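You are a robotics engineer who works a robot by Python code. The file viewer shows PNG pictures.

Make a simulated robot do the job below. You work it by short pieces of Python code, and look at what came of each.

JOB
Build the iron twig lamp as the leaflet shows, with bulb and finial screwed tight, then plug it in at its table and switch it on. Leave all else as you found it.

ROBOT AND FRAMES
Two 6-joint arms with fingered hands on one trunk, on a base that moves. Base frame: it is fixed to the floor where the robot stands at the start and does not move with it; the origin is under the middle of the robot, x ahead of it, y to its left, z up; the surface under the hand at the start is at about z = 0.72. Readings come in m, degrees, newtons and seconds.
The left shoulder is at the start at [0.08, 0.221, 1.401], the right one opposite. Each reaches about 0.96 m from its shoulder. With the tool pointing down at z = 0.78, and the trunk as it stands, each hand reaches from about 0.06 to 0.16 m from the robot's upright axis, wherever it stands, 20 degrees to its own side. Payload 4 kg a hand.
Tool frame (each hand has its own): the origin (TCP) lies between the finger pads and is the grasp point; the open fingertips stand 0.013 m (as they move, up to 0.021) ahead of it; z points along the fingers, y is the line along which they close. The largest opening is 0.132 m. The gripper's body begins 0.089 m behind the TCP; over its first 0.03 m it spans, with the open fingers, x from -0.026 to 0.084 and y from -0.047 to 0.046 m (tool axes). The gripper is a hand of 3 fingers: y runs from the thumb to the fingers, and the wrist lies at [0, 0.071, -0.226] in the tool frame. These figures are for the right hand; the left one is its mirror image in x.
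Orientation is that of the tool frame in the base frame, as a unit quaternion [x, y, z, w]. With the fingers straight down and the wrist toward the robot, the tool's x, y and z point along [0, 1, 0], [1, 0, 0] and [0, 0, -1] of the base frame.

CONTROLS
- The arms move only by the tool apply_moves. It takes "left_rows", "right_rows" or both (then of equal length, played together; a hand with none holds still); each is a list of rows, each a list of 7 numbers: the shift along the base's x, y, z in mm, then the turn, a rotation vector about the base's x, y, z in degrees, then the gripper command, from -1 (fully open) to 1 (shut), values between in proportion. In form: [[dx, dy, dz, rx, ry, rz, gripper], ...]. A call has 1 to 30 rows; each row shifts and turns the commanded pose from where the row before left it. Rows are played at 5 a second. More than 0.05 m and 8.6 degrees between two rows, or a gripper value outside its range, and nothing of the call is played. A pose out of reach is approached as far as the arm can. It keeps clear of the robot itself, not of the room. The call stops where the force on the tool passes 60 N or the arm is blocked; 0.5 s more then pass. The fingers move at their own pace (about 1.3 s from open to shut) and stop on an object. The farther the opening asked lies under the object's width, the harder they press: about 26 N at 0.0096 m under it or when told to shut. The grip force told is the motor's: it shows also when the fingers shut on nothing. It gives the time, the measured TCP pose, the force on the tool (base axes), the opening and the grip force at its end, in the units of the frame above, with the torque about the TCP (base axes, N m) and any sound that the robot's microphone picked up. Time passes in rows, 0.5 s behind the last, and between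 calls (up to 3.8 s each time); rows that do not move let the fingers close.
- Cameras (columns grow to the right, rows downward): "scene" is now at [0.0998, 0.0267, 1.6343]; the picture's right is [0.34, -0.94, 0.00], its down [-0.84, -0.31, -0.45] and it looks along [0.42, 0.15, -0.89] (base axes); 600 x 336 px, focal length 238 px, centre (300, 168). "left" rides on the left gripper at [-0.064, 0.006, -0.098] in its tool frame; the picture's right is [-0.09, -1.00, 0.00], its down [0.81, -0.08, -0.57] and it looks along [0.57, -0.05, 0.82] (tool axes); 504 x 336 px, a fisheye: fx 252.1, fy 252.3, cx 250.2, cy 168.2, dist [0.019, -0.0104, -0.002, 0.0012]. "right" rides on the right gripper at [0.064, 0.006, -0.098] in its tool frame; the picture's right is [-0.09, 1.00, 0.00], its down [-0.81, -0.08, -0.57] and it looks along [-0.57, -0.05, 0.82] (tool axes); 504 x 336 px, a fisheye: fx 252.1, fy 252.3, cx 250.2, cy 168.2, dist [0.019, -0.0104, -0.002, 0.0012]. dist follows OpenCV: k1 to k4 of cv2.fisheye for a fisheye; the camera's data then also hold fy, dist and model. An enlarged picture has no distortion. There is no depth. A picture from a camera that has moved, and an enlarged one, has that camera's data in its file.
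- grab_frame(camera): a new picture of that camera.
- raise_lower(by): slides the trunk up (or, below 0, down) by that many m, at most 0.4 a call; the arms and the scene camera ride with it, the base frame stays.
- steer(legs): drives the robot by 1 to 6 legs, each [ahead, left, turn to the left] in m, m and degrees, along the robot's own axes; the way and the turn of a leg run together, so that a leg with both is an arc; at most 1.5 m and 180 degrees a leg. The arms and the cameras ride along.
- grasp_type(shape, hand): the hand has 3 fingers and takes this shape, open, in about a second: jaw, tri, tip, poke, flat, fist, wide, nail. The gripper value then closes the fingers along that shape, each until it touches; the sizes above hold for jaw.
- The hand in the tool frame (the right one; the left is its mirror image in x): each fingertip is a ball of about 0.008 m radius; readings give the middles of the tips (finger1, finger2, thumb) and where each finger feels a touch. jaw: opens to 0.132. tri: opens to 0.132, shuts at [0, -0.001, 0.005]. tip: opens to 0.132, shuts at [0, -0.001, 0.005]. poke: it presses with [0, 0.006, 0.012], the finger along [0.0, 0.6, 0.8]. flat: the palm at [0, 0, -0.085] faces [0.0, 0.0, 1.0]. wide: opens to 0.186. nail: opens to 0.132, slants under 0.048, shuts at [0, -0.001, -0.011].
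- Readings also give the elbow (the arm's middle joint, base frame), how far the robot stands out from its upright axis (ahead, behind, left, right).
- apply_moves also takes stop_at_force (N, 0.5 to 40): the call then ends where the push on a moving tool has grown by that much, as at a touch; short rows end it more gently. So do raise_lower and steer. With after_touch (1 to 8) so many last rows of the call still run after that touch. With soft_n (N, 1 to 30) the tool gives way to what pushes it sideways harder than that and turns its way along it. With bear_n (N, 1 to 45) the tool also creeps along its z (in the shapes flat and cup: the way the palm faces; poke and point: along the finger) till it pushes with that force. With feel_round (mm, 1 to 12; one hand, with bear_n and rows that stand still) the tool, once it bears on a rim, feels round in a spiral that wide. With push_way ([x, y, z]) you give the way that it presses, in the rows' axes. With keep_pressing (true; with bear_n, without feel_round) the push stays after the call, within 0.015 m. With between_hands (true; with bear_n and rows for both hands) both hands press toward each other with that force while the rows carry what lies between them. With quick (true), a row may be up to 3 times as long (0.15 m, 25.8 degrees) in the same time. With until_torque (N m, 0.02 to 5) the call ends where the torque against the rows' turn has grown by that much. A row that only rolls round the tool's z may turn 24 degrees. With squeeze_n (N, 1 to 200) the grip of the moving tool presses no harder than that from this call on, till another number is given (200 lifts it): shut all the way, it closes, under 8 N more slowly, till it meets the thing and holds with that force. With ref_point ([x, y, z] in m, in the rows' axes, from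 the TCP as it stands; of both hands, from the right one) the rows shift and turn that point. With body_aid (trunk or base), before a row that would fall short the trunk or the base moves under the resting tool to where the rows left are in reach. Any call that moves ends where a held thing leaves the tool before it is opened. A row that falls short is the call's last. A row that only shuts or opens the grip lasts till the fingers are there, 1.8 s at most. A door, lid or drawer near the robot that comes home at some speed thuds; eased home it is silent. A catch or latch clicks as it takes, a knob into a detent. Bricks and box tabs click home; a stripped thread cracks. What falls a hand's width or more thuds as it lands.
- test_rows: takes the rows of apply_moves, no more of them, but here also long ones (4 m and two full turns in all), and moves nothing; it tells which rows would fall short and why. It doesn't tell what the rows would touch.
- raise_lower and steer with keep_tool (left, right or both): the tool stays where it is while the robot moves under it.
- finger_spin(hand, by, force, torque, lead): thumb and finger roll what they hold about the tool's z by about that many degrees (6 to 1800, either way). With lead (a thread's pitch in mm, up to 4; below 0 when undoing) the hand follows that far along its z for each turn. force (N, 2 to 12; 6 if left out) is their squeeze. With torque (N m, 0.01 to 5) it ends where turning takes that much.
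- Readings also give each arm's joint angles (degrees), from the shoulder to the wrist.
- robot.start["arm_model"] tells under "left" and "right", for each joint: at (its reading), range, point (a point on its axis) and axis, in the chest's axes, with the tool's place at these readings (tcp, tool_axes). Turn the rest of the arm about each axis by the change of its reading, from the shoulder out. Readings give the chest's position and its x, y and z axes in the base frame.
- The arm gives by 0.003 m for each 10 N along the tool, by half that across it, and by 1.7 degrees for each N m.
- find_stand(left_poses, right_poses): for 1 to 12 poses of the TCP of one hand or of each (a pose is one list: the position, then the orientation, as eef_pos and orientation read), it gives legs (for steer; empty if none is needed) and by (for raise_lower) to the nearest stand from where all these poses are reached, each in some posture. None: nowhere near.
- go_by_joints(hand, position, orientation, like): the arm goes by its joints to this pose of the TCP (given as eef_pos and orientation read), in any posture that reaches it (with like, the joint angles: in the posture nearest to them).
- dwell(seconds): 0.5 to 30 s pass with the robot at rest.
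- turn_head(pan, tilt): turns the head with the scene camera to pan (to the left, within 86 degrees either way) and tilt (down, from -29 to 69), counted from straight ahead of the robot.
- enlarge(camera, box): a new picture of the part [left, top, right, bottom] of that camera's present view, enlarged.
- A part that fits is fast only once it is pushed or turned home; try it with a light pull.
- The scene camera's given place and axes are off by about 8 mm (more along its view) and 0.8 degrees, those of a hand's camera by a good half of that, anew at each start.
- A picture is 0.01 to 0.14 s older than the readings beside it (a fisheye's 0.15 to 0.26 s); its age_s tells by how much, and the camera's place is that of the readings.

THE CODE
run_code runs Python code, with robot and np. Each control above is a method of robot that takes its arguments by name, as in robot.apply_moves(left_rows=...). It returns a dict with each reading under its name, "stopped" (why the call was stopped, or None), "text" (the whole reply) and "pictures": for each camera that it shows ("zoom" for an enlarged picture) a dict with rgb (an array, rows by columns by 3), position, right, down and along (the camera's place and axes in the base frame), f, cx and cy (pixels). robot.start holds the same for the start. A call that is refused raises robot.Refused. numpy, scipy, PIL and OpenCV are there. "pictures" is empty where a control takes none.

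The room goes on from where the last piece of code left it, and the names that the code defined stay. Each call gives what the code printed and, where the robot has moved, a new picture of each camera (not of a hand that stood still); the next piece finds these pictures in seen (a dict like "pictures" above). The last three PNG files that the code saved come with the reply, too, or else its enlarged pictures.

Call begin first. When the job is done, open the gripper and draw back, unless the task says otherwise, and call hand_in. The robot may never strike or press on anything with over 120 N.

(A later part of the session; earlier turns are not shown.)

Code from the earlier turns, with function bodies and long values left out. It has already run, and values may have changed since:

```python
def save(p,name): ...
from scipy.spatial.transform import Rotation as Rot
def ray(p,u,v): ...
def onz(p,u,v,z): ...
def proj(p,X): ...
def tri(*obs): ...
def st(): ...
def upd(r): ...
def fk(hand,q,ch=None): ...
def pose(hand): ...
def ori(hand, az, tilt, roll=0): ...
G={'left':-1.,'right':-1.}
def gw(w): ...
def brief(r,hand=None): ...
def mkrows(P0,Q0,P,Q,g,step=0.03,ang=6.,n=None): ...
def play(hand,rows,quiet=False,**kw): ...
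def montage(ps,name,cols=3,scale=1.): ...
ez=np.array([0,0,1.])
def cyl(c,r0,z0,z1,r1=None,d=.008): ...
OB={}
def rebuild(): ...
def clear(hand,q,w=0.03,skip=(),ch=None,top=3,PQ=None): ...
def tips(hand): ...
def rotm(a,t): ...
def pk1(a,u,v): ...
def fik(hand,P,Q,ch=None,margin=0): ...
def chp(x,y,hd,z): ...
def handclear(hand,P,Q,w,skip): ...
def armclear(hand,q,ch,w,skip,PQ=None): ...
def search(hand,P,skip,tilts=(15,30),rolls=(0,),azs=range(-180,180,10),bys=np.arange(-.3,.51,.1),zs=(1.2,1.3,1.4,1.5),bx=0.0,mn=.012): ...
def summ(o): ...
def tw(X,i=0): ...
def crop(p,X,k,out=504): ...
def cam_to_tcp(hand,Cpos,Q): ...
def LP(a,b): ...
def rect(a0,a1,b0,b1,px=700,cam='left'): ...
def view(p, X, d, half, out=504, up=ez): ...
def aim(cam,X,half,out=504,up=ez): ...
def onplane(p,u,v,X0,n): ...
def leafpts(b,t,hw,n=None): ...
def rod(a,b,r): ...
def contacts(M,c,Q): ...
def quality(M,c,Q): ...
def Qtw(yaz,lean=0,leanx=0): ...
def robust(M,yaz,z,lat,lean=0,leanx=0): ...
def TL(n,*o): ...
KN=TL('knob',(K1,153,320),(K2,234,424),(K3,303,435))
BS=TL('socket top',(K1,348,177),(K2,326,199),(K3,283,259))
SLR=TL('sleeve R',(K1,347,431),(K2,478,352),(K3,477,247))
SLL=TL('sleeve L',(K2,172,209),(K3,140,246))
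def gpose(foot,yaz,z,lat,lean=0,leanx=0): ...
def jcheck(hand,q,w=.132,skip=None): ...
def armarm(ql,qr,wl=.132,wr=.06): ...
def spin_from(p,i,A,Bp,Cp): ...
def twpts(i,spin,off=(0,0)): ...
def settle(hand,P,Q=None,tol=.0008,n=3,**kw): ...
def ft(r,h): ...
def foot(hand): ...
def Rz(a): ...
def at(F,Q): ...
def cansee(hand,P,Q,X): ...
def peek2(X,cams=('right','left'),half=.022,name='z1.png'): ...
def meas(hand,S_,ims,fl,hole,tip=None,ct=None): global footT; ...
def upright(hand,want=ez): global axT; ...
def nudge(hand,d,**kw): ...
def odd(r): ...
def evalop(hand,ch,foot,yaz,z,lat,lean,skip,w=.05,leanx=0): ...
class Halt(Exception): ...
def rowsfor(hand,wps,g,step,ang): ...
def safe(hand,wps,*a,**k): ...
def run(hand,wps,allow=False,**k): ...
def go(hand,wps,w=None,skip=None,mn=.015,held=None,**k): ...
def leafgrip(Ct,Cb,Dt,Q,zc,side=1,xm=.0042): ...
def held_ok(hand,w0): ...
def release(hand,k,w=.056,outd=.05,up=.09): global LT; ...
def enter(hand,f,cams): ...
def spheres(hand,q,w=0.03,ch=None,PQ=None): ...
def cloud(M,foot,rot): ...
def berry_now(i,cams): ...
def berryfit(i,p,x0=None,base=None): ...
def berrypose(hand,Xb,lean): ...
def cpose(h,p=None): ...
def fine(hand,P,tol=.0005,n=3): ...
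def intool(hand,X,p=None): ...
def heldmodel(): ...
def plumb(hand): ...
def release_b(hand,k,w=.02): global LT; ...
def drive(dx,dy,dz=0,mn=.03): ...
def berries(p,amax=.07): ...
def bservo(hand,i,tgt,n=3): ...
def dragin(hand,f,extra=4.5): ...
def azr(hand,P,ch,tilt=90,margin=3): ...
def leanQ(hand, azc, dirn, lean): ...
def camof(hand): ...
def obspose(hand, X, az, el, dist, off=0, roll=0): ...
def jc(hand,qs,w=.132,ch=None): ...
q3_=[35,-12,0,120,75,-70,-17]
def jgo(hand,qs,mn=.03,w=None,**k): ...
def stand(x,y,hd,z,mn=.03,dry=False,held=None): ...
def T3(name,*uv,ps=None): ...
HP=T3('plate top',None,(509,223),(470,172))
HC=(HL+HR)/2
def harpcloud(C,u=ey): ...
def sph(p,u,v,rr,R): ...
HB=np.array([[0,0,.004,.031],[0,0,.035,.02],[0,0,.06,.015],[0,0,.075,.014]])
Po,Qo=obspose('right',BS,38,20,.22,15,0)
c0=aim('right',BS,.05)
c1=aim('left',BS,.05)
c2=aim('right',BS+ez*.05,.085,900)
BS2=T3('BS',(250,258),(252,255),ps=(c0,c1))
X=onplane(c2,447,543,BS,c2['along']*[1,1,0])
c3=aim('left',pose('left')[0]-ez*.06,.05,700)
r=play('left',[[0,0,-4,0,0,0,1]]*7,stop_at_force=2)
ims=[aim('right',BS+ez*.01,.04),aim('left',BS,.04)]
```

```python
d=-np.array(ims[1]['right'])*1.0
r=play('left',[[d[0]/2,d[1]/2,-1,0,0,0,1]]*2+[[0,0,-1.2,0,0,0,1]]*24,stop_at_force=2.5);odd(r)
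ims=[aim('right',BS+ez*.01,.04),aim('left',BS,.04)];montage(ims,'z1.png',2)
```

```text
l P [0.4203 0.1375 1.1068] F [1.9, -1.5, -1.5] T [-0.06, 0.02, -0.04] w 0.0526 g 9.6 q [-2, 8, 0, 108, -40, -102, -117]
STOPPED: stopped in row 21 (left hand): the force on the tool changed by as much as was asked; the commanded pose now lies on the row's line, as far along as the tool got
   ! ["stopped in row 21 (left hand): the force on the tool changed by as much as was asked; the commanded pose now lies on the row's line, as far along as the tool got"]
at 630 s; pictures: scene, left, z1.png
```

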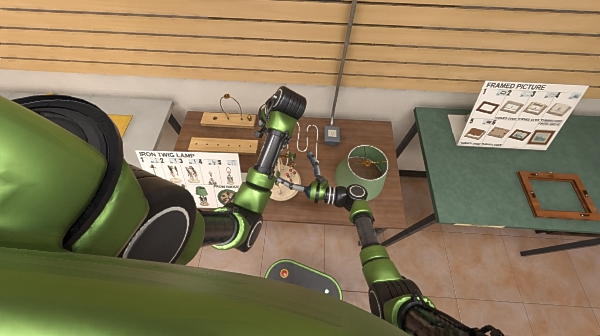

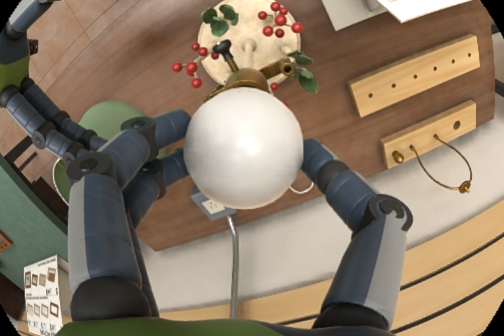

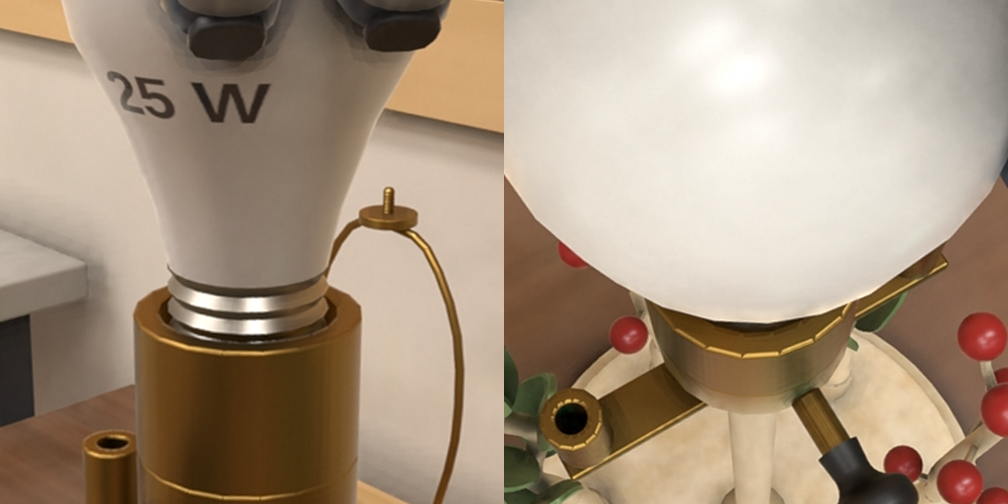

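```python
def twist(hand,deg,lead,step=6,tq=.15,**k):
    n=int(np.ceil(abs(deg)/step));s=deg/n
    r=play(hand,[[0,0,-lead*s/360,0,0,-s,1]]*n,until_torque=tq,**k);odd(r);return r
nudge('left',[.5,-.4,-.3])
r=twist('left',45,3.6,5)
print([l for l in r['text'].split('\n') if 'allow' in l])
ims=[aim('right',BS+ez*.02,.05),aim('left',BS,.06)];montage(ims,'z1.png',2)
```

```text
l P [0.4202 0.1375 1.1068] F [2.8, -0.6, -1.4] T [-0.05, 0.06, 0.03] w 0.0526 g 10.4 q [-2, 8, 0, 108, -40, -102, -117]
l P [0.42   0.1359 1.1054] F [-0.7, -2.5, -0.4] T [-0.01, 0.08, 0.02] w 0.0524 g 9.9 q [3, 2, 0, 116, -17, -82, -156]
["left joints allow a turn about the tool's z of: [10.0, -60.0]"]
at 633 s; pictures: scene, left, z1.png
```

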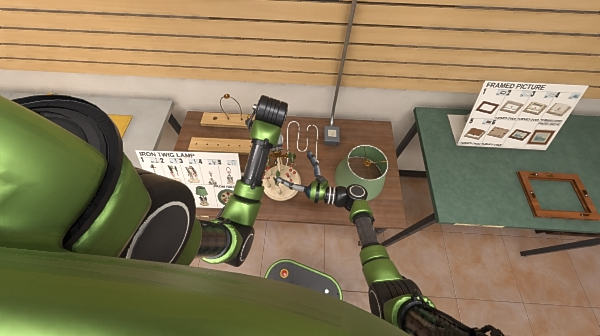

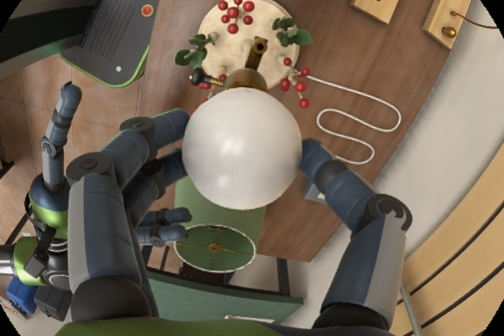

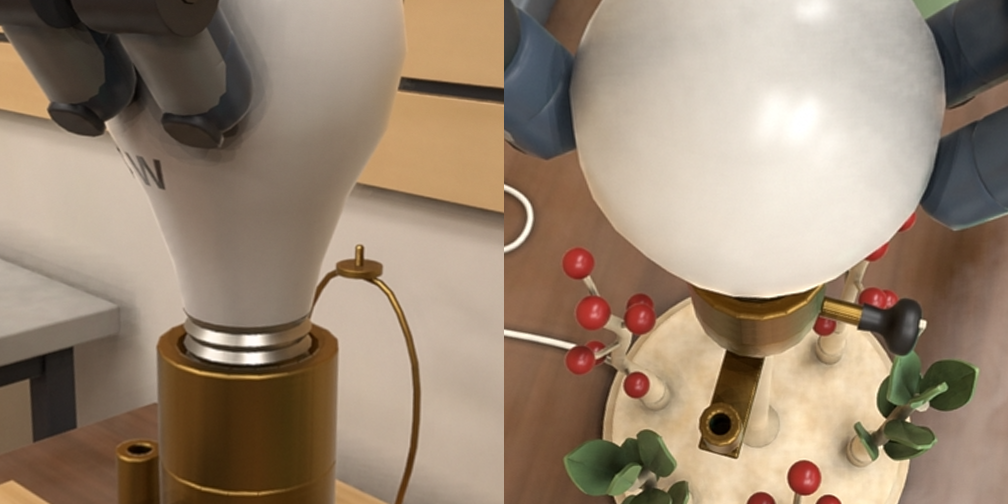

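```python
def capview(name='z1.png',extra=[]):
    p=aim('right',BS+ez*.012,.035);montage([p]+extra,name,3);return p
r=play('left',[[0,0,0,0,0,0,gw(.075)]]*3,quiet=True);odd(r)
k0=capview()
r=go('left',[(np.array([.420,.1365,1.106]),ori('left',128,90))],w=.075,mn=.01,ang=6)
r=upd(robot.finger_spin(hand='left',by=120,force=6,torque=.15,lead=3.6));odd(r);brief(r,'left')
k1=aim('right',BS+ez*.012,.035);k2=aim('right',BS+ez*.04,.07);montage([k0,k1,k2],'z1.png',3)
```

```text
clear (0.055, 'stem', 'tip', 0, 1, 9) arm-arm 0.071 end q [-1, 7, 0, 109, -35, -95, -126] held 
l P [0.4186 0.1363 1.1074] F [0.4, -0.3, -0.8] T [0.01, 0.04, 0.01] w 0.0742 g 0.2 q [-2, 6, 0, 111, -36, -96, -126]
  err mm [-1.4 -0.2  1.4] deg [-0.   -0.   -0.05]
   ! ['fingers rolled: 120.0', 'strokes: 5']
l P [0.4221 0.1376 1.103 ] F [-0.6, 0.9, -0.1] T [0.0, -0.01, -0.04] w 0.0666 g 0.1 q [-2, 6, 0, 110, -36, -95, -126]
at 677 s; pictures: scene, left, z1.png
```

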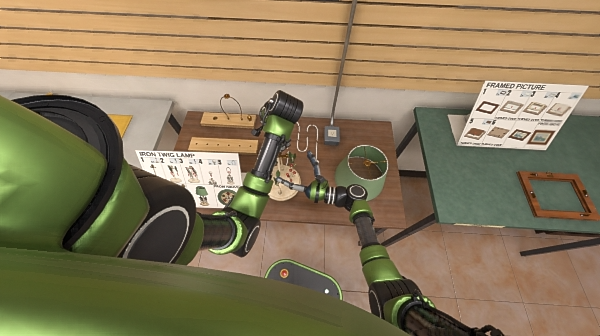

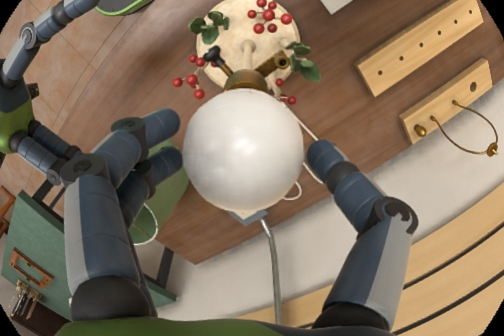

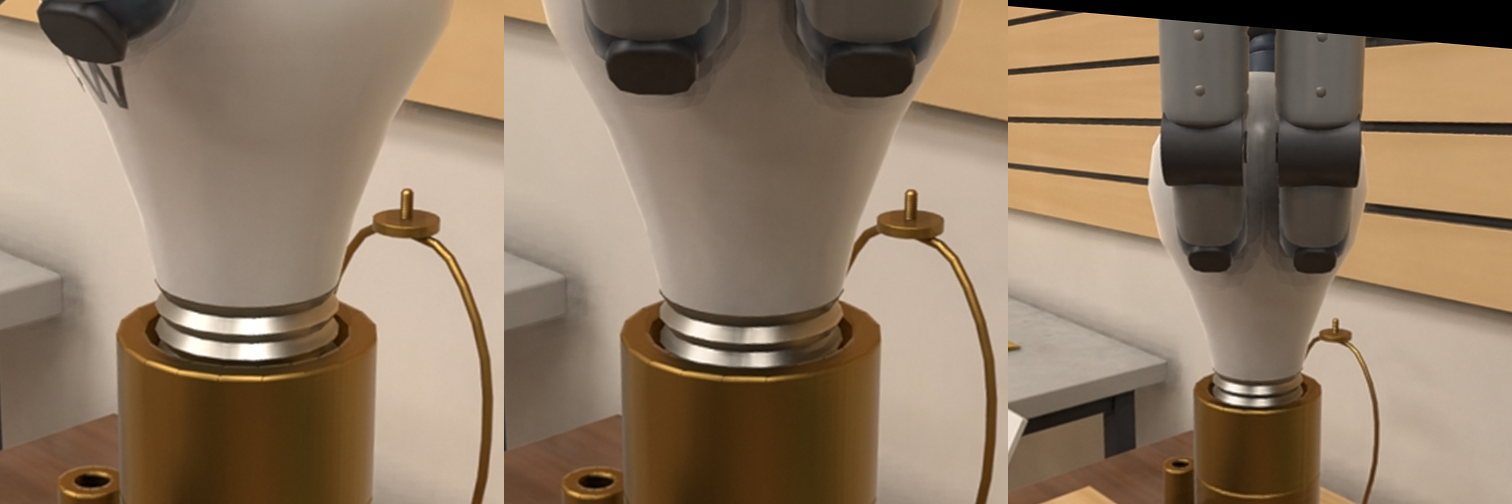

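```python
BZ=1.110;BXY=np.array([.4203,.1368]);turned=165
def stroke(tq=.15,deg=56,step=7):
    global BZ,turned
    play('left',[[0,0,0,0,0,0,gw(.073)]]*2,quiet=True)
    P0,Q0=pose('left');rows=mkrows(P0,Q0,np.array([*BXY,BZ]),ori('left',146,90),gw(.073),.03,8)
    r=play('left',rows,quiet=True);odd(r)
    if r['stopped']: raise Halt('back')
    r=play('left',[[0,0,0,0,0,0,1]]*3,quiet=True,squeeze_n=10);brief(r,'left');odd(r)
    Qa=pose('left')[1]
    r=twist('left',deg,3.6,step,tq)
    a=-Rot.from_matrix(pose('left')[1]@Qa.T).as_rotvec(degrees=True)[2];turned+=a;BZ-=a/360*.0036;print('   turned',round(a),round(turned))
    return r
for i in range(3):
    r=stroke()
    if r['stopped']: break
k1=aim('right',BS+ez*.012,.035);k2=aim('right',BS+ez*.04,.07);k3=aim('left',BS,.09);montage([k1,k2,k3],'z1.png',3)
```

```text
l P [0.4185 0.1377 1.1091] F [0.5, 0.3, 0.5] T [-0.02, -0.02, -0.02] w 0.0524 g 10.0 q [-2, 9, 0, 108, -42, -106, -113]
l P [0.4178 0.1373 1.1078] F [-4.1, 1.8, 0.6] T [0.03, 0.08, 0.02] w 0.0523 g 10.0 q [4, 2, 0, 117, -13, -81, -161]
   turned 56 221
l P [0.4212 0.1354 1.1106] F [0.7, -1.2, 0.0] T [0.01, 0.04, 0.0] w 0.0517 g 10.0 q [-2, 10, 0, 107, -42, -106, -112]
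l P [0.4198 0.1354 1.1102] F [-6.8, -2.4, -0.2] T [-0.01, 0.15, 0.07] w 0.052 g 9.9 q [3, 2, 0, 116, -14, -81, -161]
   turned 56 277
l P [0.4216 0.1368 1.1085] F [1.9, -0.4, 0.3] T [-0.11, 0.06, -0.02] w 0.0525 g 9.6 q [-2, 10, 0, 107, -41, -106, -112]
l P [0.4196 0.1359 1.1073] F [-4.4, -1.8, 1.9] T [0.02, 0.23, -0.02] w 0.0522 g 10.0 q [3, 2, 0, 116, -14, -81, -161]
   turned 56 333
at 699 s; pictures: scene, left, z1.png
```

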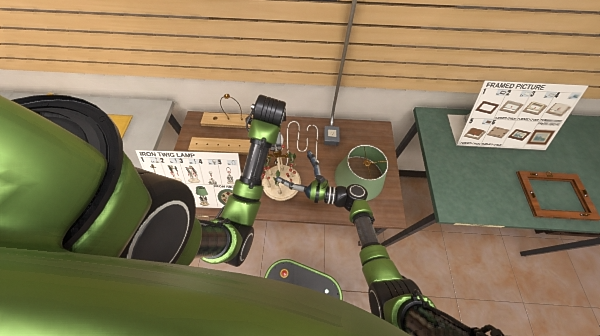

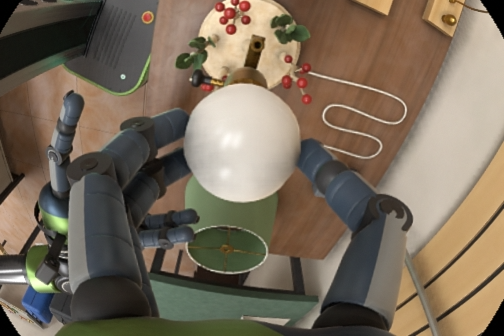

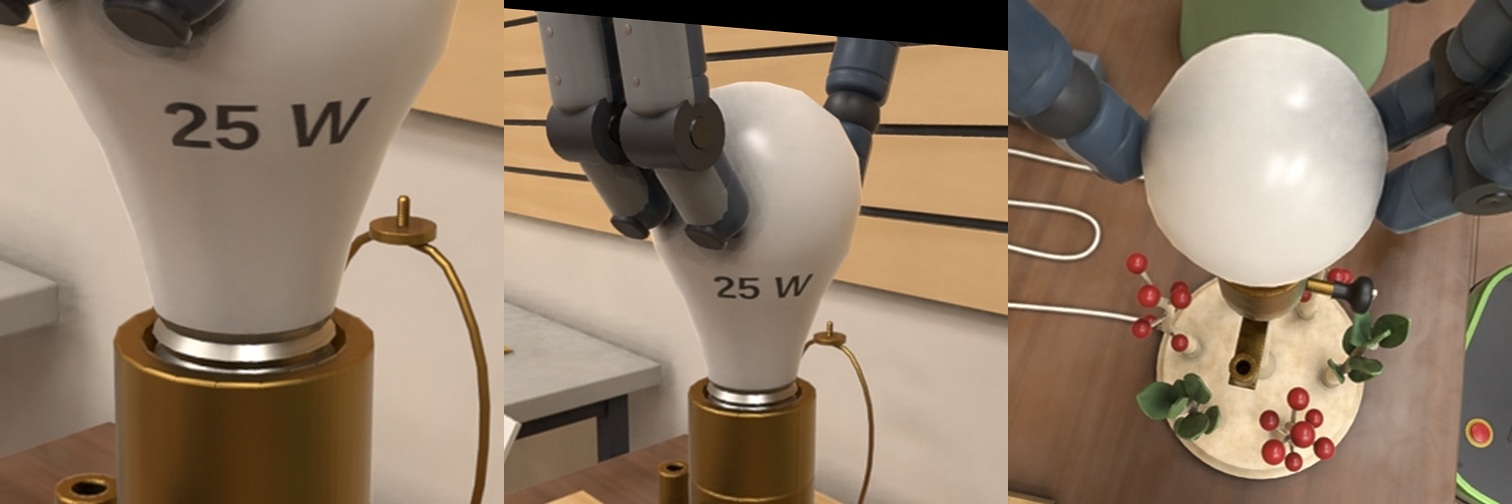

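```python
DRIFT=np.array([-1.6,-.3])
def twist(hand,deg,lead,step=6,tq=.15,**k):
    n=int(np.ceil(abs(deg)/step));s=deg/n;d=DRIFT*s/56
    r=play(hand,[[d[0],d[1],-lead*s/360,0,0,-s,1]]*n,until_torque=tq,**k);odd(r);return r
for i in range(4):
    r=stroke()
    if r['stopped']: break
k1=aim('right',BS+ez*.012,.035);k2=aim('right',BS+ez*.04,.07);k3=aim('left',BS,.09);montage([k1,k2,k3],'z1.png',3)
```

```text
l P [0.4225 0.1372 1.1082] F [-0.7, 0.0, 0.0] T [-0.04, 0.01, -0.03] w 0.0531 g 9.8 q [-2, 10, 0, 106, -42, -106, -112]
l P [0.4214 0.1363 1.1073] F [-3.2, -4.5, 0.0] T [-0.01, 0.1, 0.03] w 0.0525 g 9.6 q [3, 2, 0, 116, -14, -80, -161]
   turned 56 389
l P [0.4204 0.138  1.1063] F [1.1, 1.3, 0.8] T [-0.02, 0.0, -0.03] w 0.0524 g 9.7 q [-2, 9, 0, 107, -41, -106, -112]
l P [0.419  0.1375 1.106 ] F [2.3, 1.2, 0.5] T [-0.01, -0.05, 0.0] w 0.0527 g 9.9 q [3, 2, 0, 116, -14, -81, -161]
   turned 56 445
l P [0.4198 0.1387 1.1058] F [1.3, 0.6, -0.4] T [-0.03, -0.01, -0.01] w 0.0529 g 9.8 q [-2, 9, 0, 107, -42, -106, -112]
l P [0.419  0.1378 1.1042] F [2.2, -0.4, 2.1] T [-0.02, 0.07, 0.03] w 0.0526 g 10.2 q [4, 1, 0, 117, -14, -80, -161]
   turned 56 501
l P [0.4211 0.1367 1.1076] F [0.3, 0.7, -0.4] T [-0.01, -0.01, 0.05] w 0.0519 g 9.5 q [-2, 10, 0, 107, -42, -106, -112]
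l P [0.4195 0.1362 1.1074] F [-1.6, 0.4, 0.6] T [-0.04, 0.0, -0.13] w 0.0511 g 10.1 q [2, 3, 0, 115, -22, -84, -149]
STOPPED: stopped in row 8 (left hand): the torque grew by the amount asked; the commanded pose is now the measured one
   ! ['stopped in row 8 (left hand): the torque grew by the amount asked; the commanded pose is now the measured one']
   turned 44 545
at 731 s; pictures: scene, left, z1.png
```

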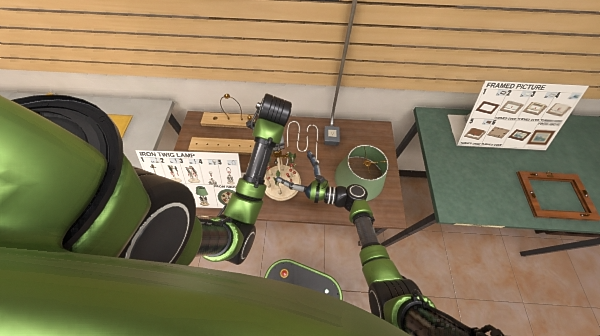

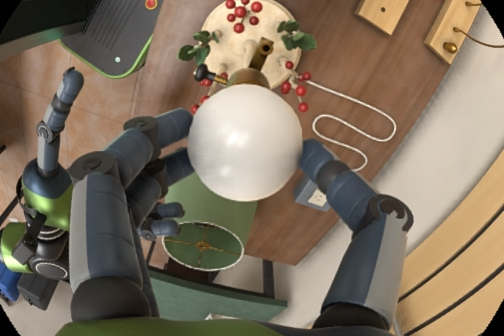

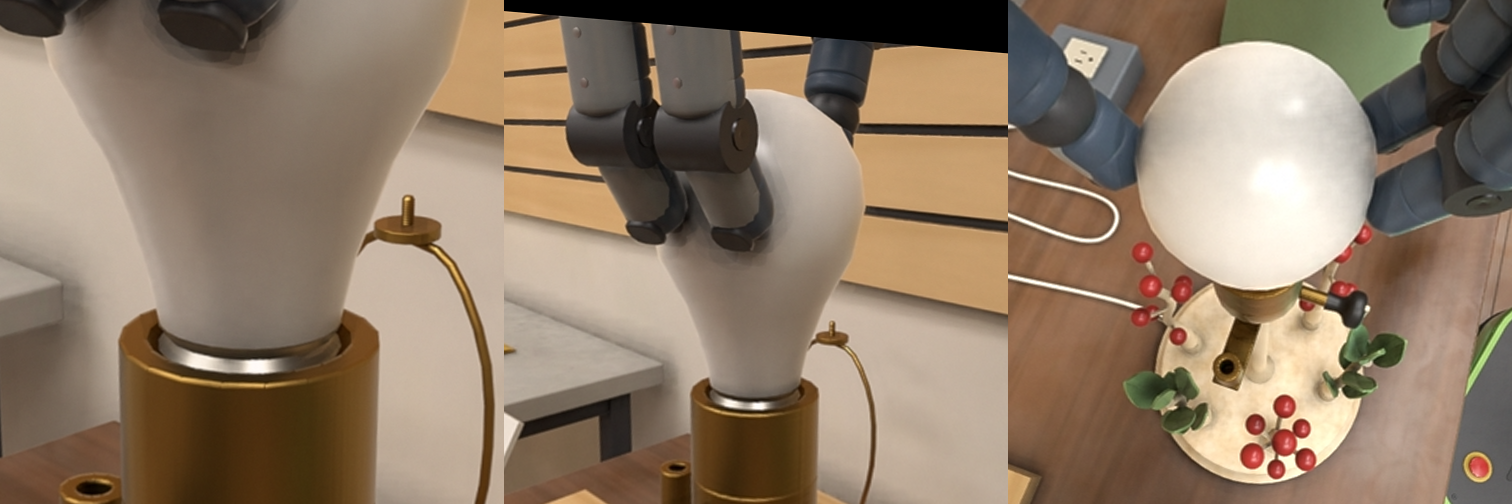

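```python
Qa=pose('left')[1];log=[]
for i in range(11):
    r=play('left',[[0,0,0,0,0,-1.2,1]]+[[0,0,0,0,0,0,1]]*3,quiet=True);odd(r)
    a=-Rot.from_matrix(pose('left')[1]@Qa.T).as_rotvec(degrees=True)[2];print(round(a,1),r['left_torque'],r['left_contact_force'],r['left_width'],r['left_fingertips'][2])
    if r['left_torque'][2]>.3 or r['stopped']: break
k1=aim('right',BS+ez*.012,.035);k2=aim('right',BS+ez*.04,.07);k3=aim('left',BS,.09);montage([k1,k2,k3],'z1.png',3)
```

```text
1.1 [-0.01, 0.02, 0.07] [-0.8, 0.6, 1.9] 0.0511 [0.0001, -0.0362, 0.004]
2.1 [0.01, -0.01, 0.13] [-0.4, -0.2, 2.4] 0.0511 [0.0001, -0.0362, 0.004]
3.2 [-0.02, -0.03, 0.25] [-0.7, -0.9, 1.3] 0.0511 [0.0001, -0.0362, 0.004]
4.1 [0.0, 0.01, 0.35] [-1.1, -1.1, 0.7] 0.0511 [0.0001, -0.0362, 0.004]
at 734 s; pictures: scene, left, z1.png
```

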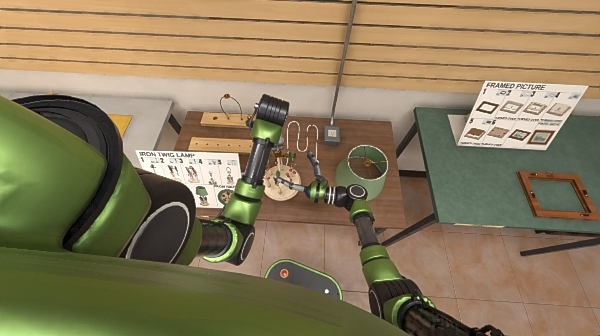

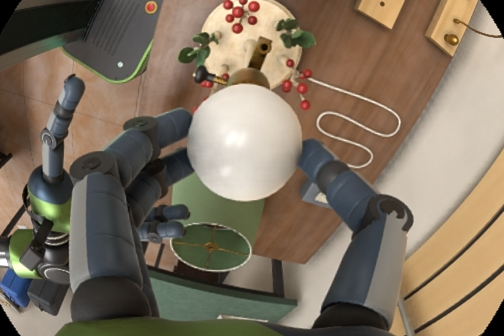

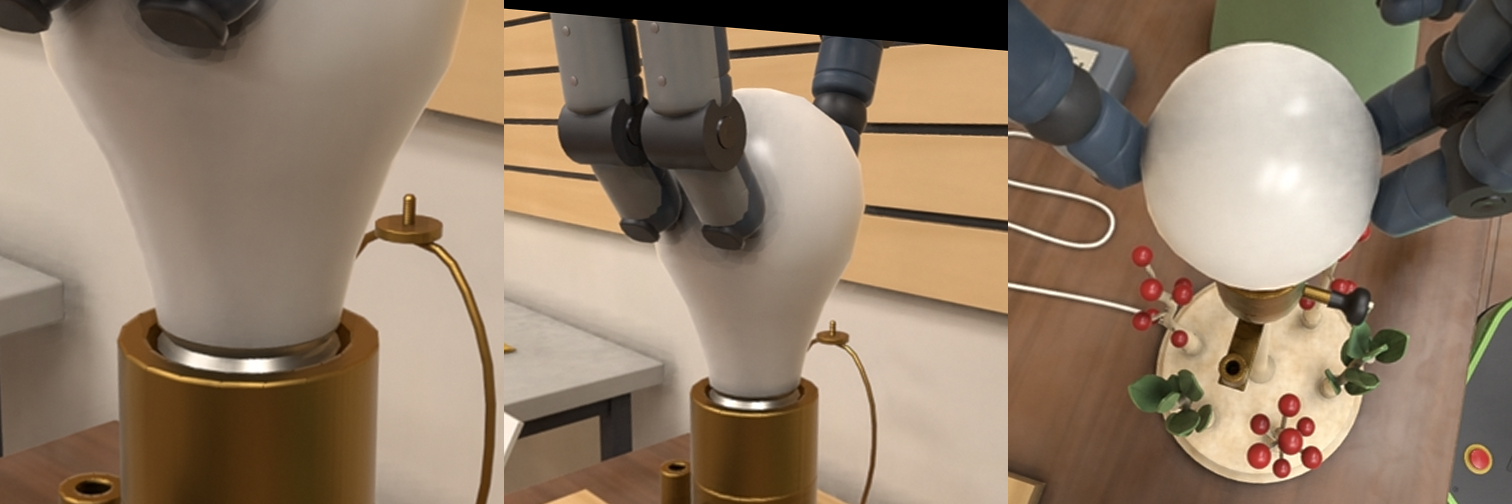

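```python
for i in range(5):
    r=play('left',[[0,0,0,0,0,-1.2,1]]+[[0,0,0,0,0,0,1]]*3,quiet=True);odd(r)
    a=-Rot.from_matrix(pose('left')[1]@Qa.T).as_rotvec(degrees=True)[2];print(round(a,1),r['left_torque'],r['left_contact_force'],r['left_width'],r['left_fingertips'],r.get('left_touch'))
    if r['left_torque'][2]>.5 or r['stopped']: break
k4=aim('right',BS+ez*.012,.035);k5=aim('right',KN,.06);k6=aim('left',BS,.09);montage([k4,k5,k6],'z1.png',3)
```

```text
5.4 [0.01, 0.02, 0.42] [-0.8, -1.1, 1.9] 0.0511 [[-0.0114, 0.034, 0.0065], [0.0117, 0.0321, 0.0059], [0.0001, -0.0362, 0.004]] [[-0.0099, 0.0298, 0.0068], [0.0098, 0.0274, 0.006], [0.0007, -0.0295, 0.0041]]
6.4 [-0.04, -0.06, 0.42] [-3.1, -2.2, 1.6] 0.0509 [[-0.0114, 0.034, 0.0065], [0.0114, 0.0316, 0.0048], [0.0001, -0.0362, 0.004]] [[-0.0102, 0.0293, 0.0077], [0.0098, 0.0275, 0.0059], [0.0002, -0.0285, 0.0045]]
8.0 [0.01, 0.0, 0.32] [-3.4, -3.5, 1.6] 0.0507 [[-0.012, 0.035, 0.0054], [0.0114, 0.0316, 0.0048], [0.0001, -0.0355, 0.0029]] [[-0.0101, 0.0286, 0.0068], [0.0087, 0.0269, 0.0057], [-0.0009, -0.0296, 0.0054]]
9.1 [-0.02, 0.0, 0.29] [-2.0, -4.1, 0.6] 0.0507 [[-0.012, 0.035, 0.0054], [0.0114, 0.0316, 0.0048], [0.0001, -0.0355, 0.0029]] [[-0.0093, 0.0291, 0.0056], [0.009, 0.0275, 0.0059], [-0.0011, -0.0295, 0.0049]]
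10.4 [-0.04, -0.01, 0.35] [-2.3, -4.4, 1.7] 0.0506 [[-0.012, 0.035, 0.0054], [0.0114, 0.0316, 0.0048], [0.0001, -0.0355, 0.0029]] [[-0.0103, 0.0297, 0.007], [0.0088, 0.026, 0.0059], [-0.0012, -0.0296, 0.0044]]
at 739 s; pictures: scene, left, z1.png
```

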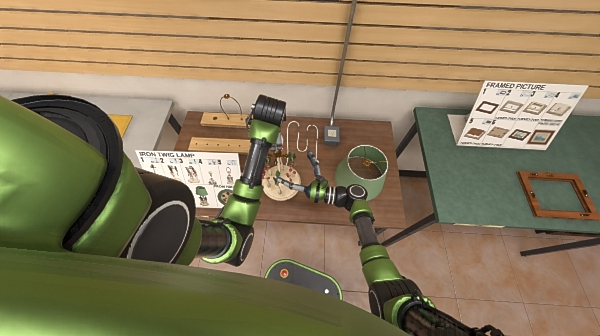

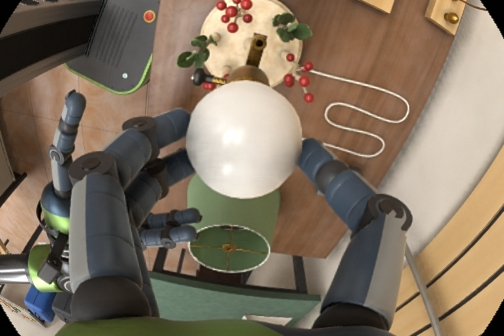

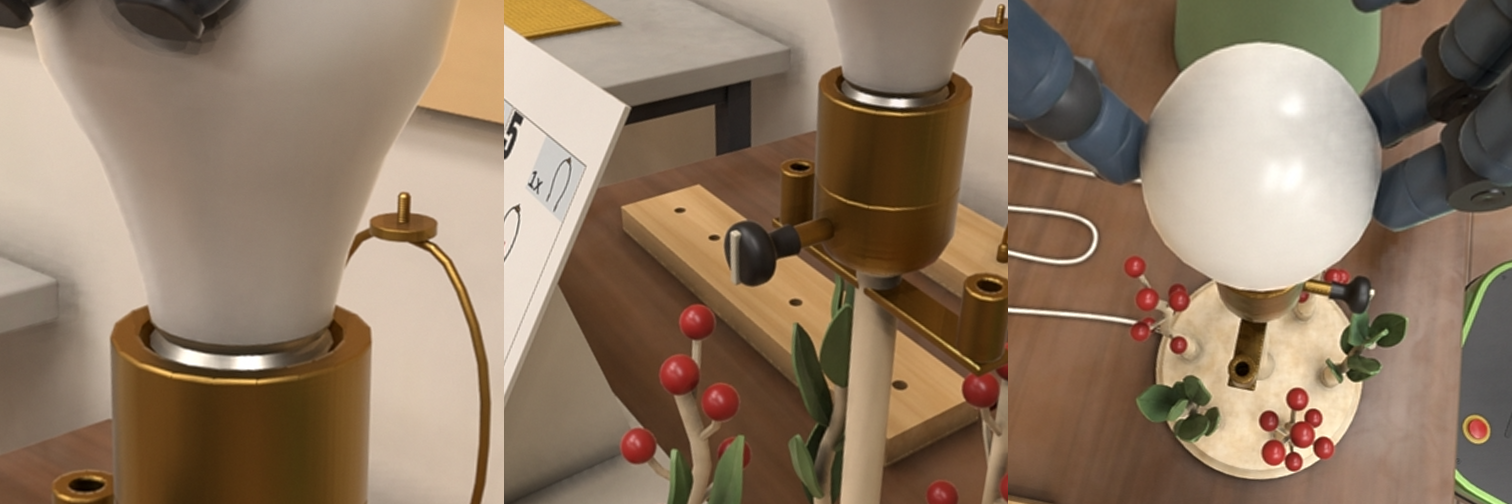

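```python
r=play('left',[[0,0,0,0,0,1.5,1]]*2+[[0,0,0,0,0,0,gw(.07)]]*2+[[0,0,0,0,0,0,gw(.085)]]*2);odd(r)
OB['lbulb']=np.vstack([cyl(BS,.014,1.043,1.075,.022,.006),cyl(BS,.022,1.075,1.098,.03,.006),cyl(BS,.03,1.098,1.115,.025,.006),cyl(BS,.025,1.115,1.128,.005,.004)]);rebuild()
P_,Q_=pose('left')
r=go('left',[(P_+ez*.04,Q_)],w=.085,mn=.005,step=.01,stop_at_force=4)
r=go('left',[(np.array([.43,.16,1.16]),ori('left',135,90))],w=.085,mn=.01)
SM=(SLR+SLL)/2
d1=aim('left',SM,.06,750);d2=aim('right',SM,.06,750);montage([d1,d2],'z1.png',2)
```

```text
l P [0.4211 0.1374 1.1064] F [0.5, 0.6, -0.1] T [-0.04, -0.01, 0.03] w 0.0856 g 0.0 q [3, 2, 0, 116, -16, -82, -157]
clear (0.016, 'lbulb', 'tip', 0, 1, 3) arm-arm 0.087 end q [3, 6, 0, 119, -16, -88, -159] held 
l P [0.4206 0.1366 1.1462] F [0.2, 0.5, 0.4] T [-0.01, 0.02, -0.03] w 0.0859 g 0.0 q [3, 5, 0, 120, -16, -88, -159]
  err mm [-0.5 -0.8 -0.2] deg [0. 0. 0.]
clear (0.026, 'lbulb', 'tip', 0, 11, 12) arm-arm 0.105 end q [2, 11, 0, 114, -38, -104, -128] held 
l P [0.4306 0.1589 1.1619] F [0.0, -0.8, -0.9] T [0.02, 0.01, 0.0] w 0.0859 g 0.2 q [1, 11, 0, 115, -39, -105, -128]
  err mm [ 0.6 -1.1  1.9] deg [ 0.12 -0.3   0.23]
at 745 s; pictures: scene, left, z1.png
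```

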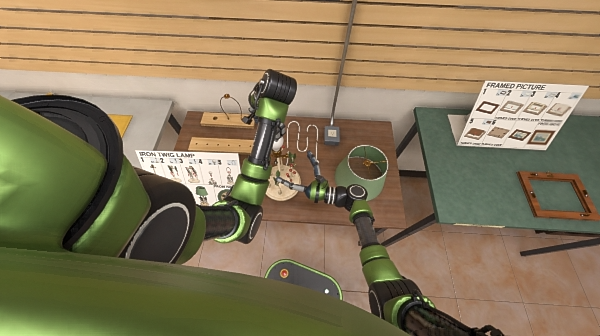

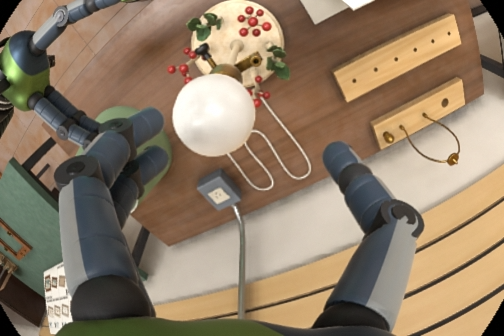

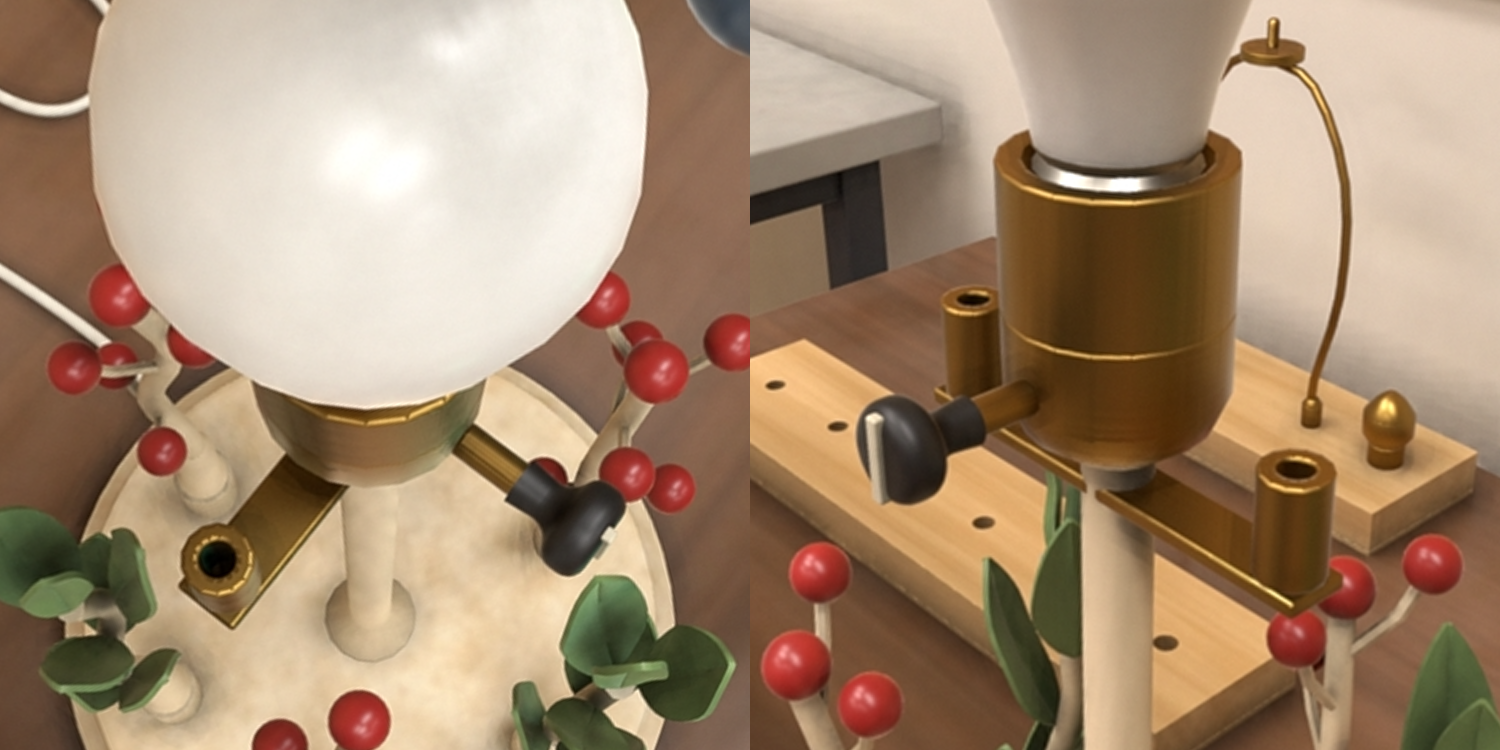

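```python
print(SLL,T3('SLL',(217,556),(970-750,298),ps=(d1,d2)))
print(SLR,onz(d2,1296-750,467,SLR[2]))
for by in (.22,.27,.32):
  for z in (1.48,1.52,1.58):
    ch=chp(.05,by,-25,z)
    print(by,z,[(az,[(np.round(q).astype(int).tolist(),clear('left',q,.05,['rack2','table','harp'],ch,1)[0]) for q in fik('left',HP,ori('left',az,90),ch,3) if q[5]<0]) for az in (90,100)])
for bx,by in ((-.16,.11),(-.2,.15),(-.25,.15),(-.22,.22),(-.28,.2)):
    ch=chp(bx,by,-25,1.58)
    print(bx,by,azr('left',[*BS[:2],1.21],ch),[(az,[np.round(q).astype(int).tolist() for q in fik('left',np.array([*BS[:2],1.21]),ori('left',az,90),ch,3) if q[5]<0]) for az in (90,100)])
```

```text
SLL [0.4253 0.175  1.0069] [1.2 1.2]
[0.4252 0.1741 1.0067] [0.4253 0.175  1.0069]
[0.4151 0.099  1.0064] [0.4148 0.0999 1.0064]
0.22 1.48 [(90, []), (100, [([24, 26, 0, 70, -9, -56, -166], (0.047, 'wall', 'fing'))])]
0.22 1.52 [(90, []), (100, [([24, 26, 0, 62, -10, -49, -165], (0.047, 'wall', 'fing'))])]
0.22 1.58 [(90, []), (100, [([24, 29, 0, 46, -12, -37, -161], (0.047, 'wall', 'fing'))])]
0.27 1.48 [(90, []), (100, [([18, 26, 0, 69, -13, -57, -160], (0.047, 'wall', 'fing'))])]
0.27 1.52 [(90, []), (100, [([18, 27, 0, 61, -14, -50, -158], (0.047, 'wall', 'fing'))])]
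0.27 1.58 [(90, []), (100, [([18, 30, 0, 45, -18, -38, -153], (0.047, 'wall', 'fing'))])]
0.32 1.48 [(90, [([14, 27, 0, 67, -8, -55, -167], (0.044, 'wall', 'fing'))]), (100, [([13, 28, 0, 66, -16, -57, -154], (0.047, 'wall', 'fing'))])]
0.32 1.52 [(90, [([14, 28, 0, 59, -9, -48, -166], (0.044, 'wall', 'fing'))]), (100, [([13, 28, 0, 58, -18, -50, -151], (0.047, 'wall', 'fing'))])]
0.32 1.58 [(90, [([14, 32, 0, 43, -12, -35, -162], (0.044, 'wall', 'fing'))]), (100, [([13, 33, 0, 41, -23, -38, -145], (0.047, 'wall', 'fing'))])]
-0.16 0.11 ...................11111...22222.... [(90, [[3, 11, 0, 124, -14, -97, -165]]), (100, [[2, 11, 0, 123, -21, -99, -157]])]
-0.2 0.15 ..................111111...22222.... [(90, [[0, 17, 0, 114, -16, -95, -162]]), (100, [[-1, 18, 0, 113, -22, -97, -153]])]
-0.25 0.15 ..................111111...222222... [(90, [[3, 23, 0, 105, -14, -91, -163]]), (100, [[1, 24, 0, 104, -21, -93, -154]])]
-0.22 0.22 .................1111111..222222.... [(90, [[-6, 24, 0, 104, -19, -92, -156]]), (100, [[-8, 25, 0, 103, -26, -95, -147]])]
-0.28 0.2 .................1111111..22222222.. [(90, [[-1, 29, 0, 95, -16, -87, -159]]), (100, [[-2, 30, 0, 93, -23, -90, -150]])]
at 745 s; pictures: none, as the robot has not moved
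```

```python
Ppk,Qpk,_=fk('right',np.array(q3_,float))
go('right',[(Po+np.array([-.04,-.12,.06]),Qo),(Po+np.array([-.08,-.30,.12]),ori('right',5,5))],w=.132)
go('left',[(np.array([.47,.17,1.18]),ori('left',110,90))],w=.085,mn=.01)
r=upd(robot.grasp_type(shape='jaw',hand='left'));odd(r);G['left']=-1
stand(.05,.29,-25,1.58)
Qh=ori('left',95,90)
r=go('left',[(HP+np.array([-.03,0,.13]),Qh),(HP+ez*.05,Qh)],w=.132,mn=.015,g=gw(.055))
e1=aim('left',HP,.035);e2=aim('left',HC+ez*.08,.11);montage([e1,e2],'z1.png',2)
```

```text
clear (0.093, 'stem', 'tip', 0, 1, 11) arm-arm 0.121 end q [16, -14, 0, 108, 86, -86, 8] held 
r P [ 0.2498 -0.2271  1.1742] F [0.5, 0.4, -0.4] T [0.02, 0.0, 0.02] w 0.1316 g 0.0 q [16, -14, 0, 109, 86, -87, 7]
  err mm [-0.7 -1.2 -0.3] deg [-0.18 -0.3  -0.04]
clear (0.028, 'lbulb', 'tip', 0, 1, 7) arm-arm 0.278 end q [8, 14, 0, 114, -23, -94, -151] held 
l P [0.4698 0.1707 1.1786] F [0.6, 0.1, 0.0] T [0.04, -0.03, 0.02] w 0.0859 g 0.0 q [8, 14, 0, 114, -23, -94, -151]
  err mm [-0.2  0.7 -1.4] deg [-0.03  0.16  0.04]
stand clear (0.043, 'lbulb', 'tip', 'left', 0)
[0.0474, 0.2926, -24.9] [0.0498, 0.2899, 1.5778]
l P [0.6806 0.3571 1.1776] F [0.0, 0.7, -1.3] T [0.0, 0.01, 0.0] w 0.132 g 0.1 q [8, 14, 0, 115, -23, -94, -151]
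r P [ 0.4616 -0.0419  1.1747] F [-0.6, -0.5, 0.6] T [0.03, 0.0, -0.03] w 0.1316 g 0.1 q [16, -15, 0, 109, 86, -87, 7]
clear (0.033, 'wall', 'tip', 1, 7, 7) arm-arm 0.301 end q [17, 27, 0, 59, -11, -48, -162] held 
l P [0.8214 0.3827 0.9785] F [0.3, 0.4, -0.4] T [-0.04, -0.01, 0.0] w 0.0548 g 0.1 q [16, 26, 0, 61, -12, -49, -162]
  err mm [ 1.  -1.9  0.2] deg [0.08 0.08 0.11]
at 756 s; pictures: scene, right, left, z1.png
```

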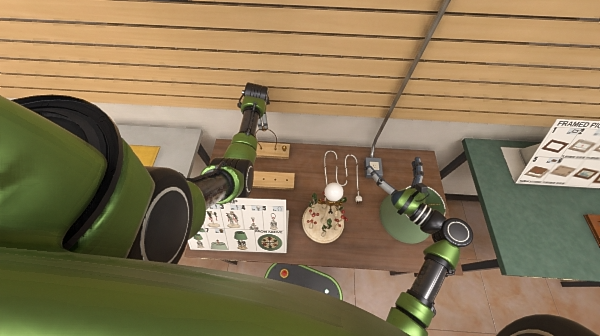

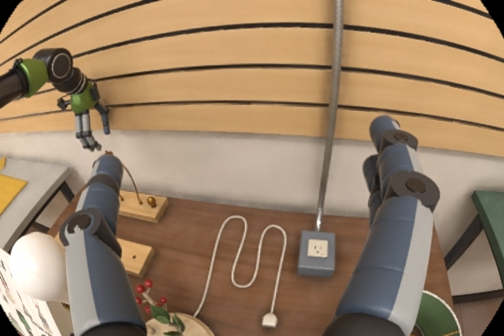

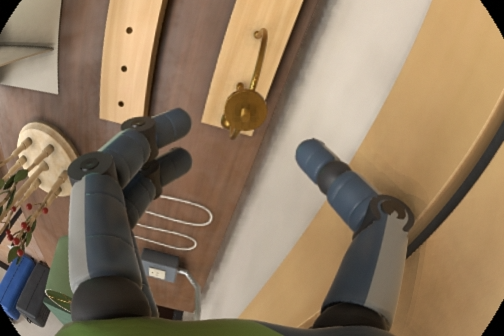

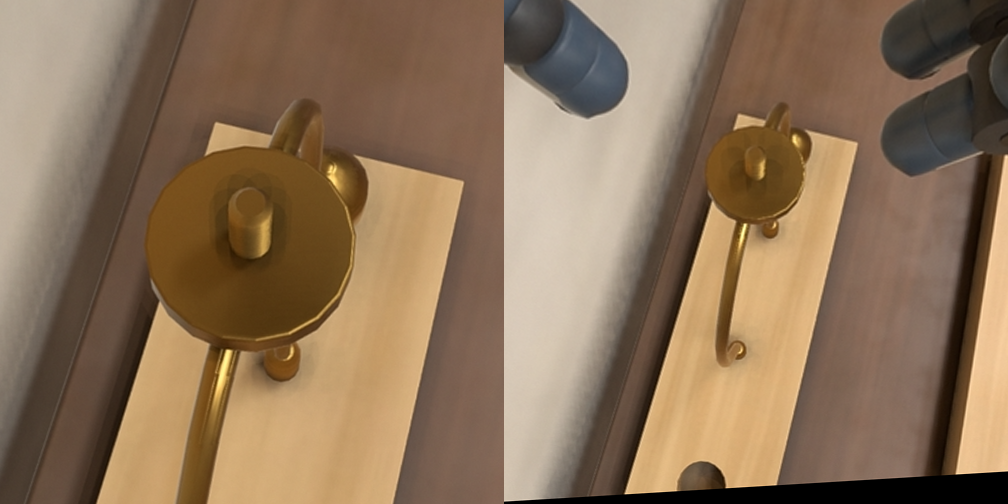

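```python
for az,el,dist in ((45,25,.42),(45,30,.40),(40,30,.45),(50,30,.38)):
    P,Q=obspose('right',HP,az,el,dist,10,0);print(az,el,dist,P.round(3),[(np.round(q).astype(int).tolist(),clear('right',q,.132,[],None,1)) for q in fik('right',P,Q,None,5) if q[5]<0])
```

```text
45 25 0.42 [0.616 0.189 1.042] []
45 30 0.4 [0.636 0.209 1.056] [([-19, 31, 0, 29, 86, -89, -27], [(0.048, 'lbulb', 'neck')])]
40 30 0.45 [0.589 0.198 1.081] [([-18, 12, 0, 63, 87, -87, -11], [(-0.008, 'lbulb', 'neck')])]
50 30 0.38 [0.663 0.207 1.046] []
at 756 s; pictures: none, as the robot has not moved
```

```python
go('right',[(np.array([.56,.04,1.13]),ori('right',40,5))],w=.132,mn=.04)
e3=aim('right',HP,.04)
r=go('left',[(HP+ez*.018,Qh)],w=.055,mn=.005,step=.008,stop_at_force=2)
e4=aim('left',HP,.04);e5=aim('right',HP,.04);montage([e3,e5,e4],'z1.png',3)
```

```text
clear (0.065, 'lbulb', 'fing', 0, 9, 11) arm-arm 0.258 end q [3, 14, 0, 70, 84, -107, -4] held 
r P [0.5594 0.041  1.1296] F [-0.1, -0.3, -0.2] T [-0.01, -0.02, 0.05] w 0.1316 g 0.1 q [3, 13, 0, 72, 84, -108, -4]
  err mm [-0.6  1.  -0.4] deg [-0.1   0.06  0.08]
clear (0.016, 'harp', 'tip', 0, 2, 2) arm-arm 0.256 end q [17, 28, 0, 52, -13, -42, -160] held 
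l P [0.8207 0.3854 0.9472] F [0.1, 0.2, 0.7] T [-0.01, -0.02, 0.03] w 0.0548 g 0.0 q [17, 27, 0, 54, -13, -43, -160]
  err mm [0.3 0.8 0.9] deg [0.16 0.01 0.11]
at 759 s; pictures: scene, right, left, z1.png
```

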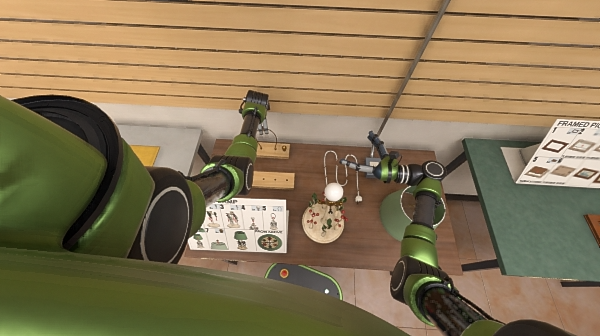

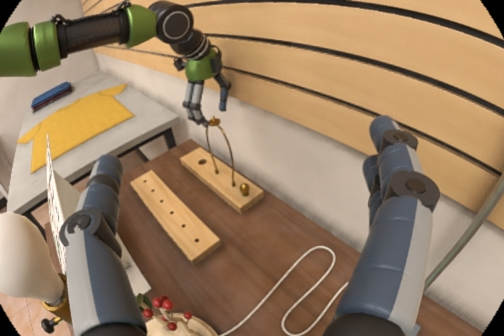

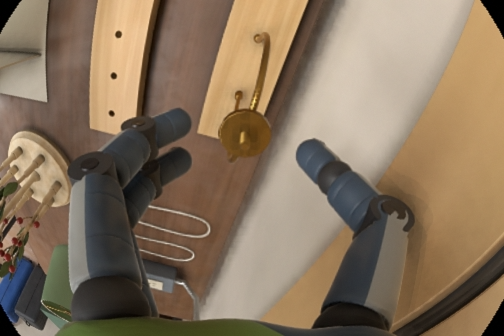

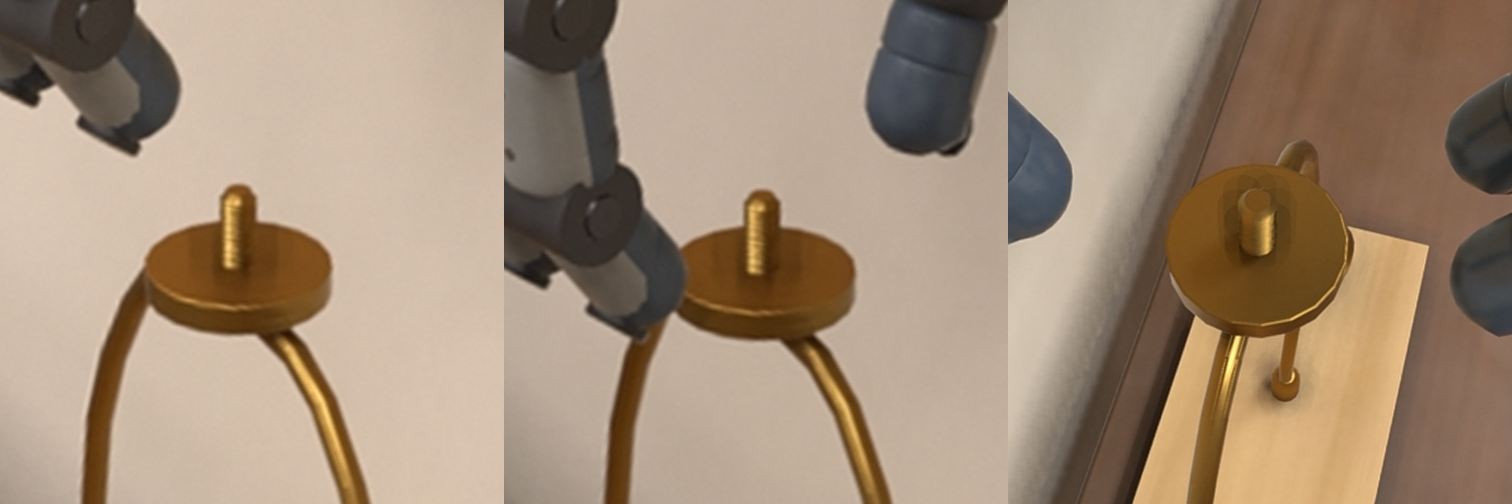

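```python
D=T3('disc',(259,267),(250,243),ps=(e5,e4));print(intool('left',D,e4))
print(tips('left'),st()['left_fingertips'])
th=tips('left')[2];print('thumb proj',proj(e5,th),'seen (413,107)', 'finger proj',proj(e5,tips('left')[0]),proj(e5,tips('left')[1]),'seen (133,272)')
s=proj(e5,th)-np.array([413,107]);D2,e=tri((e5,*(np.array([259,267])+s)),(e4,250,243));print(D2,e,intool('left',D2,e4))
for R in (.0145,.015):
    o,d=ray(e4,250,243);print(R,intool('left',o+d*R*e4['f']/91.5,e4))
```

```text
disc [0.8207 0.3824 0.9266] [0.5 0.5]
[ 2.  -0.2 22.6]
[array([0.7849, 0.3937, 0.9409]), array([0.7864, 0.3703, 0.9415]), array([0.8568, 0.3886, 0.9435])] [[-0.0114, 0.0349, 0.0063], [0.012, 0.0355, 0.0057], [0.0, -0.0362, 0.0037]]
thumb proj [412.3144  97.0519] seen (413,107) finger proj [ 33.6068 223.6524] [131.5798 273.685 ] seen (133,272)
[0.8208 0.383  0.9281] [0.0002 0.0002] [ 1.4 -0.3 21.2]
0.0145 [ 1.  -0.5 20. ]
0.015 [ 3.3 -0.6 24.4]
at 759 s; pictures: none, as the robot has not moved
```

```python
P_,Q_=pose('left');d=Q_@(np.array([1.6,-.3,24.3])-np.array([0,1.2,4.5]));print(d)
r=play('left',[[*(d/4),0,0,0,gw(.05)]]*4+[[0,0,0,0,0,0,gw(.05)]],stop_at_force=2)
e4=aim('left',HP,.04);e5=aim('right',HP,.04);montage([e5,e4],'z1.png',3)
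print(st()['left_fingertips'],[proj(e5,t).round() for t in tips('left')])
```

```text
[  1.6339  -1.4042 -19.8043]
l P [0.8217 0.3839 0.9266] F [-0.7, -0.3, -0.1] T [-0.03, 0.0, -0.01] w 0.05 g 0.0 q [16, 29, 0, 48, -14, -38, -158]
[[-0.0118, 0.0325, 0.0048], [0.0115, 0.0326, 0.007], [0.0, -0.0338, 0.0038]] [array([ 58., 328.]), array([157., 395.]), array([410., 216.])]
at 761 s; pictures: scene, left, z1.png
```

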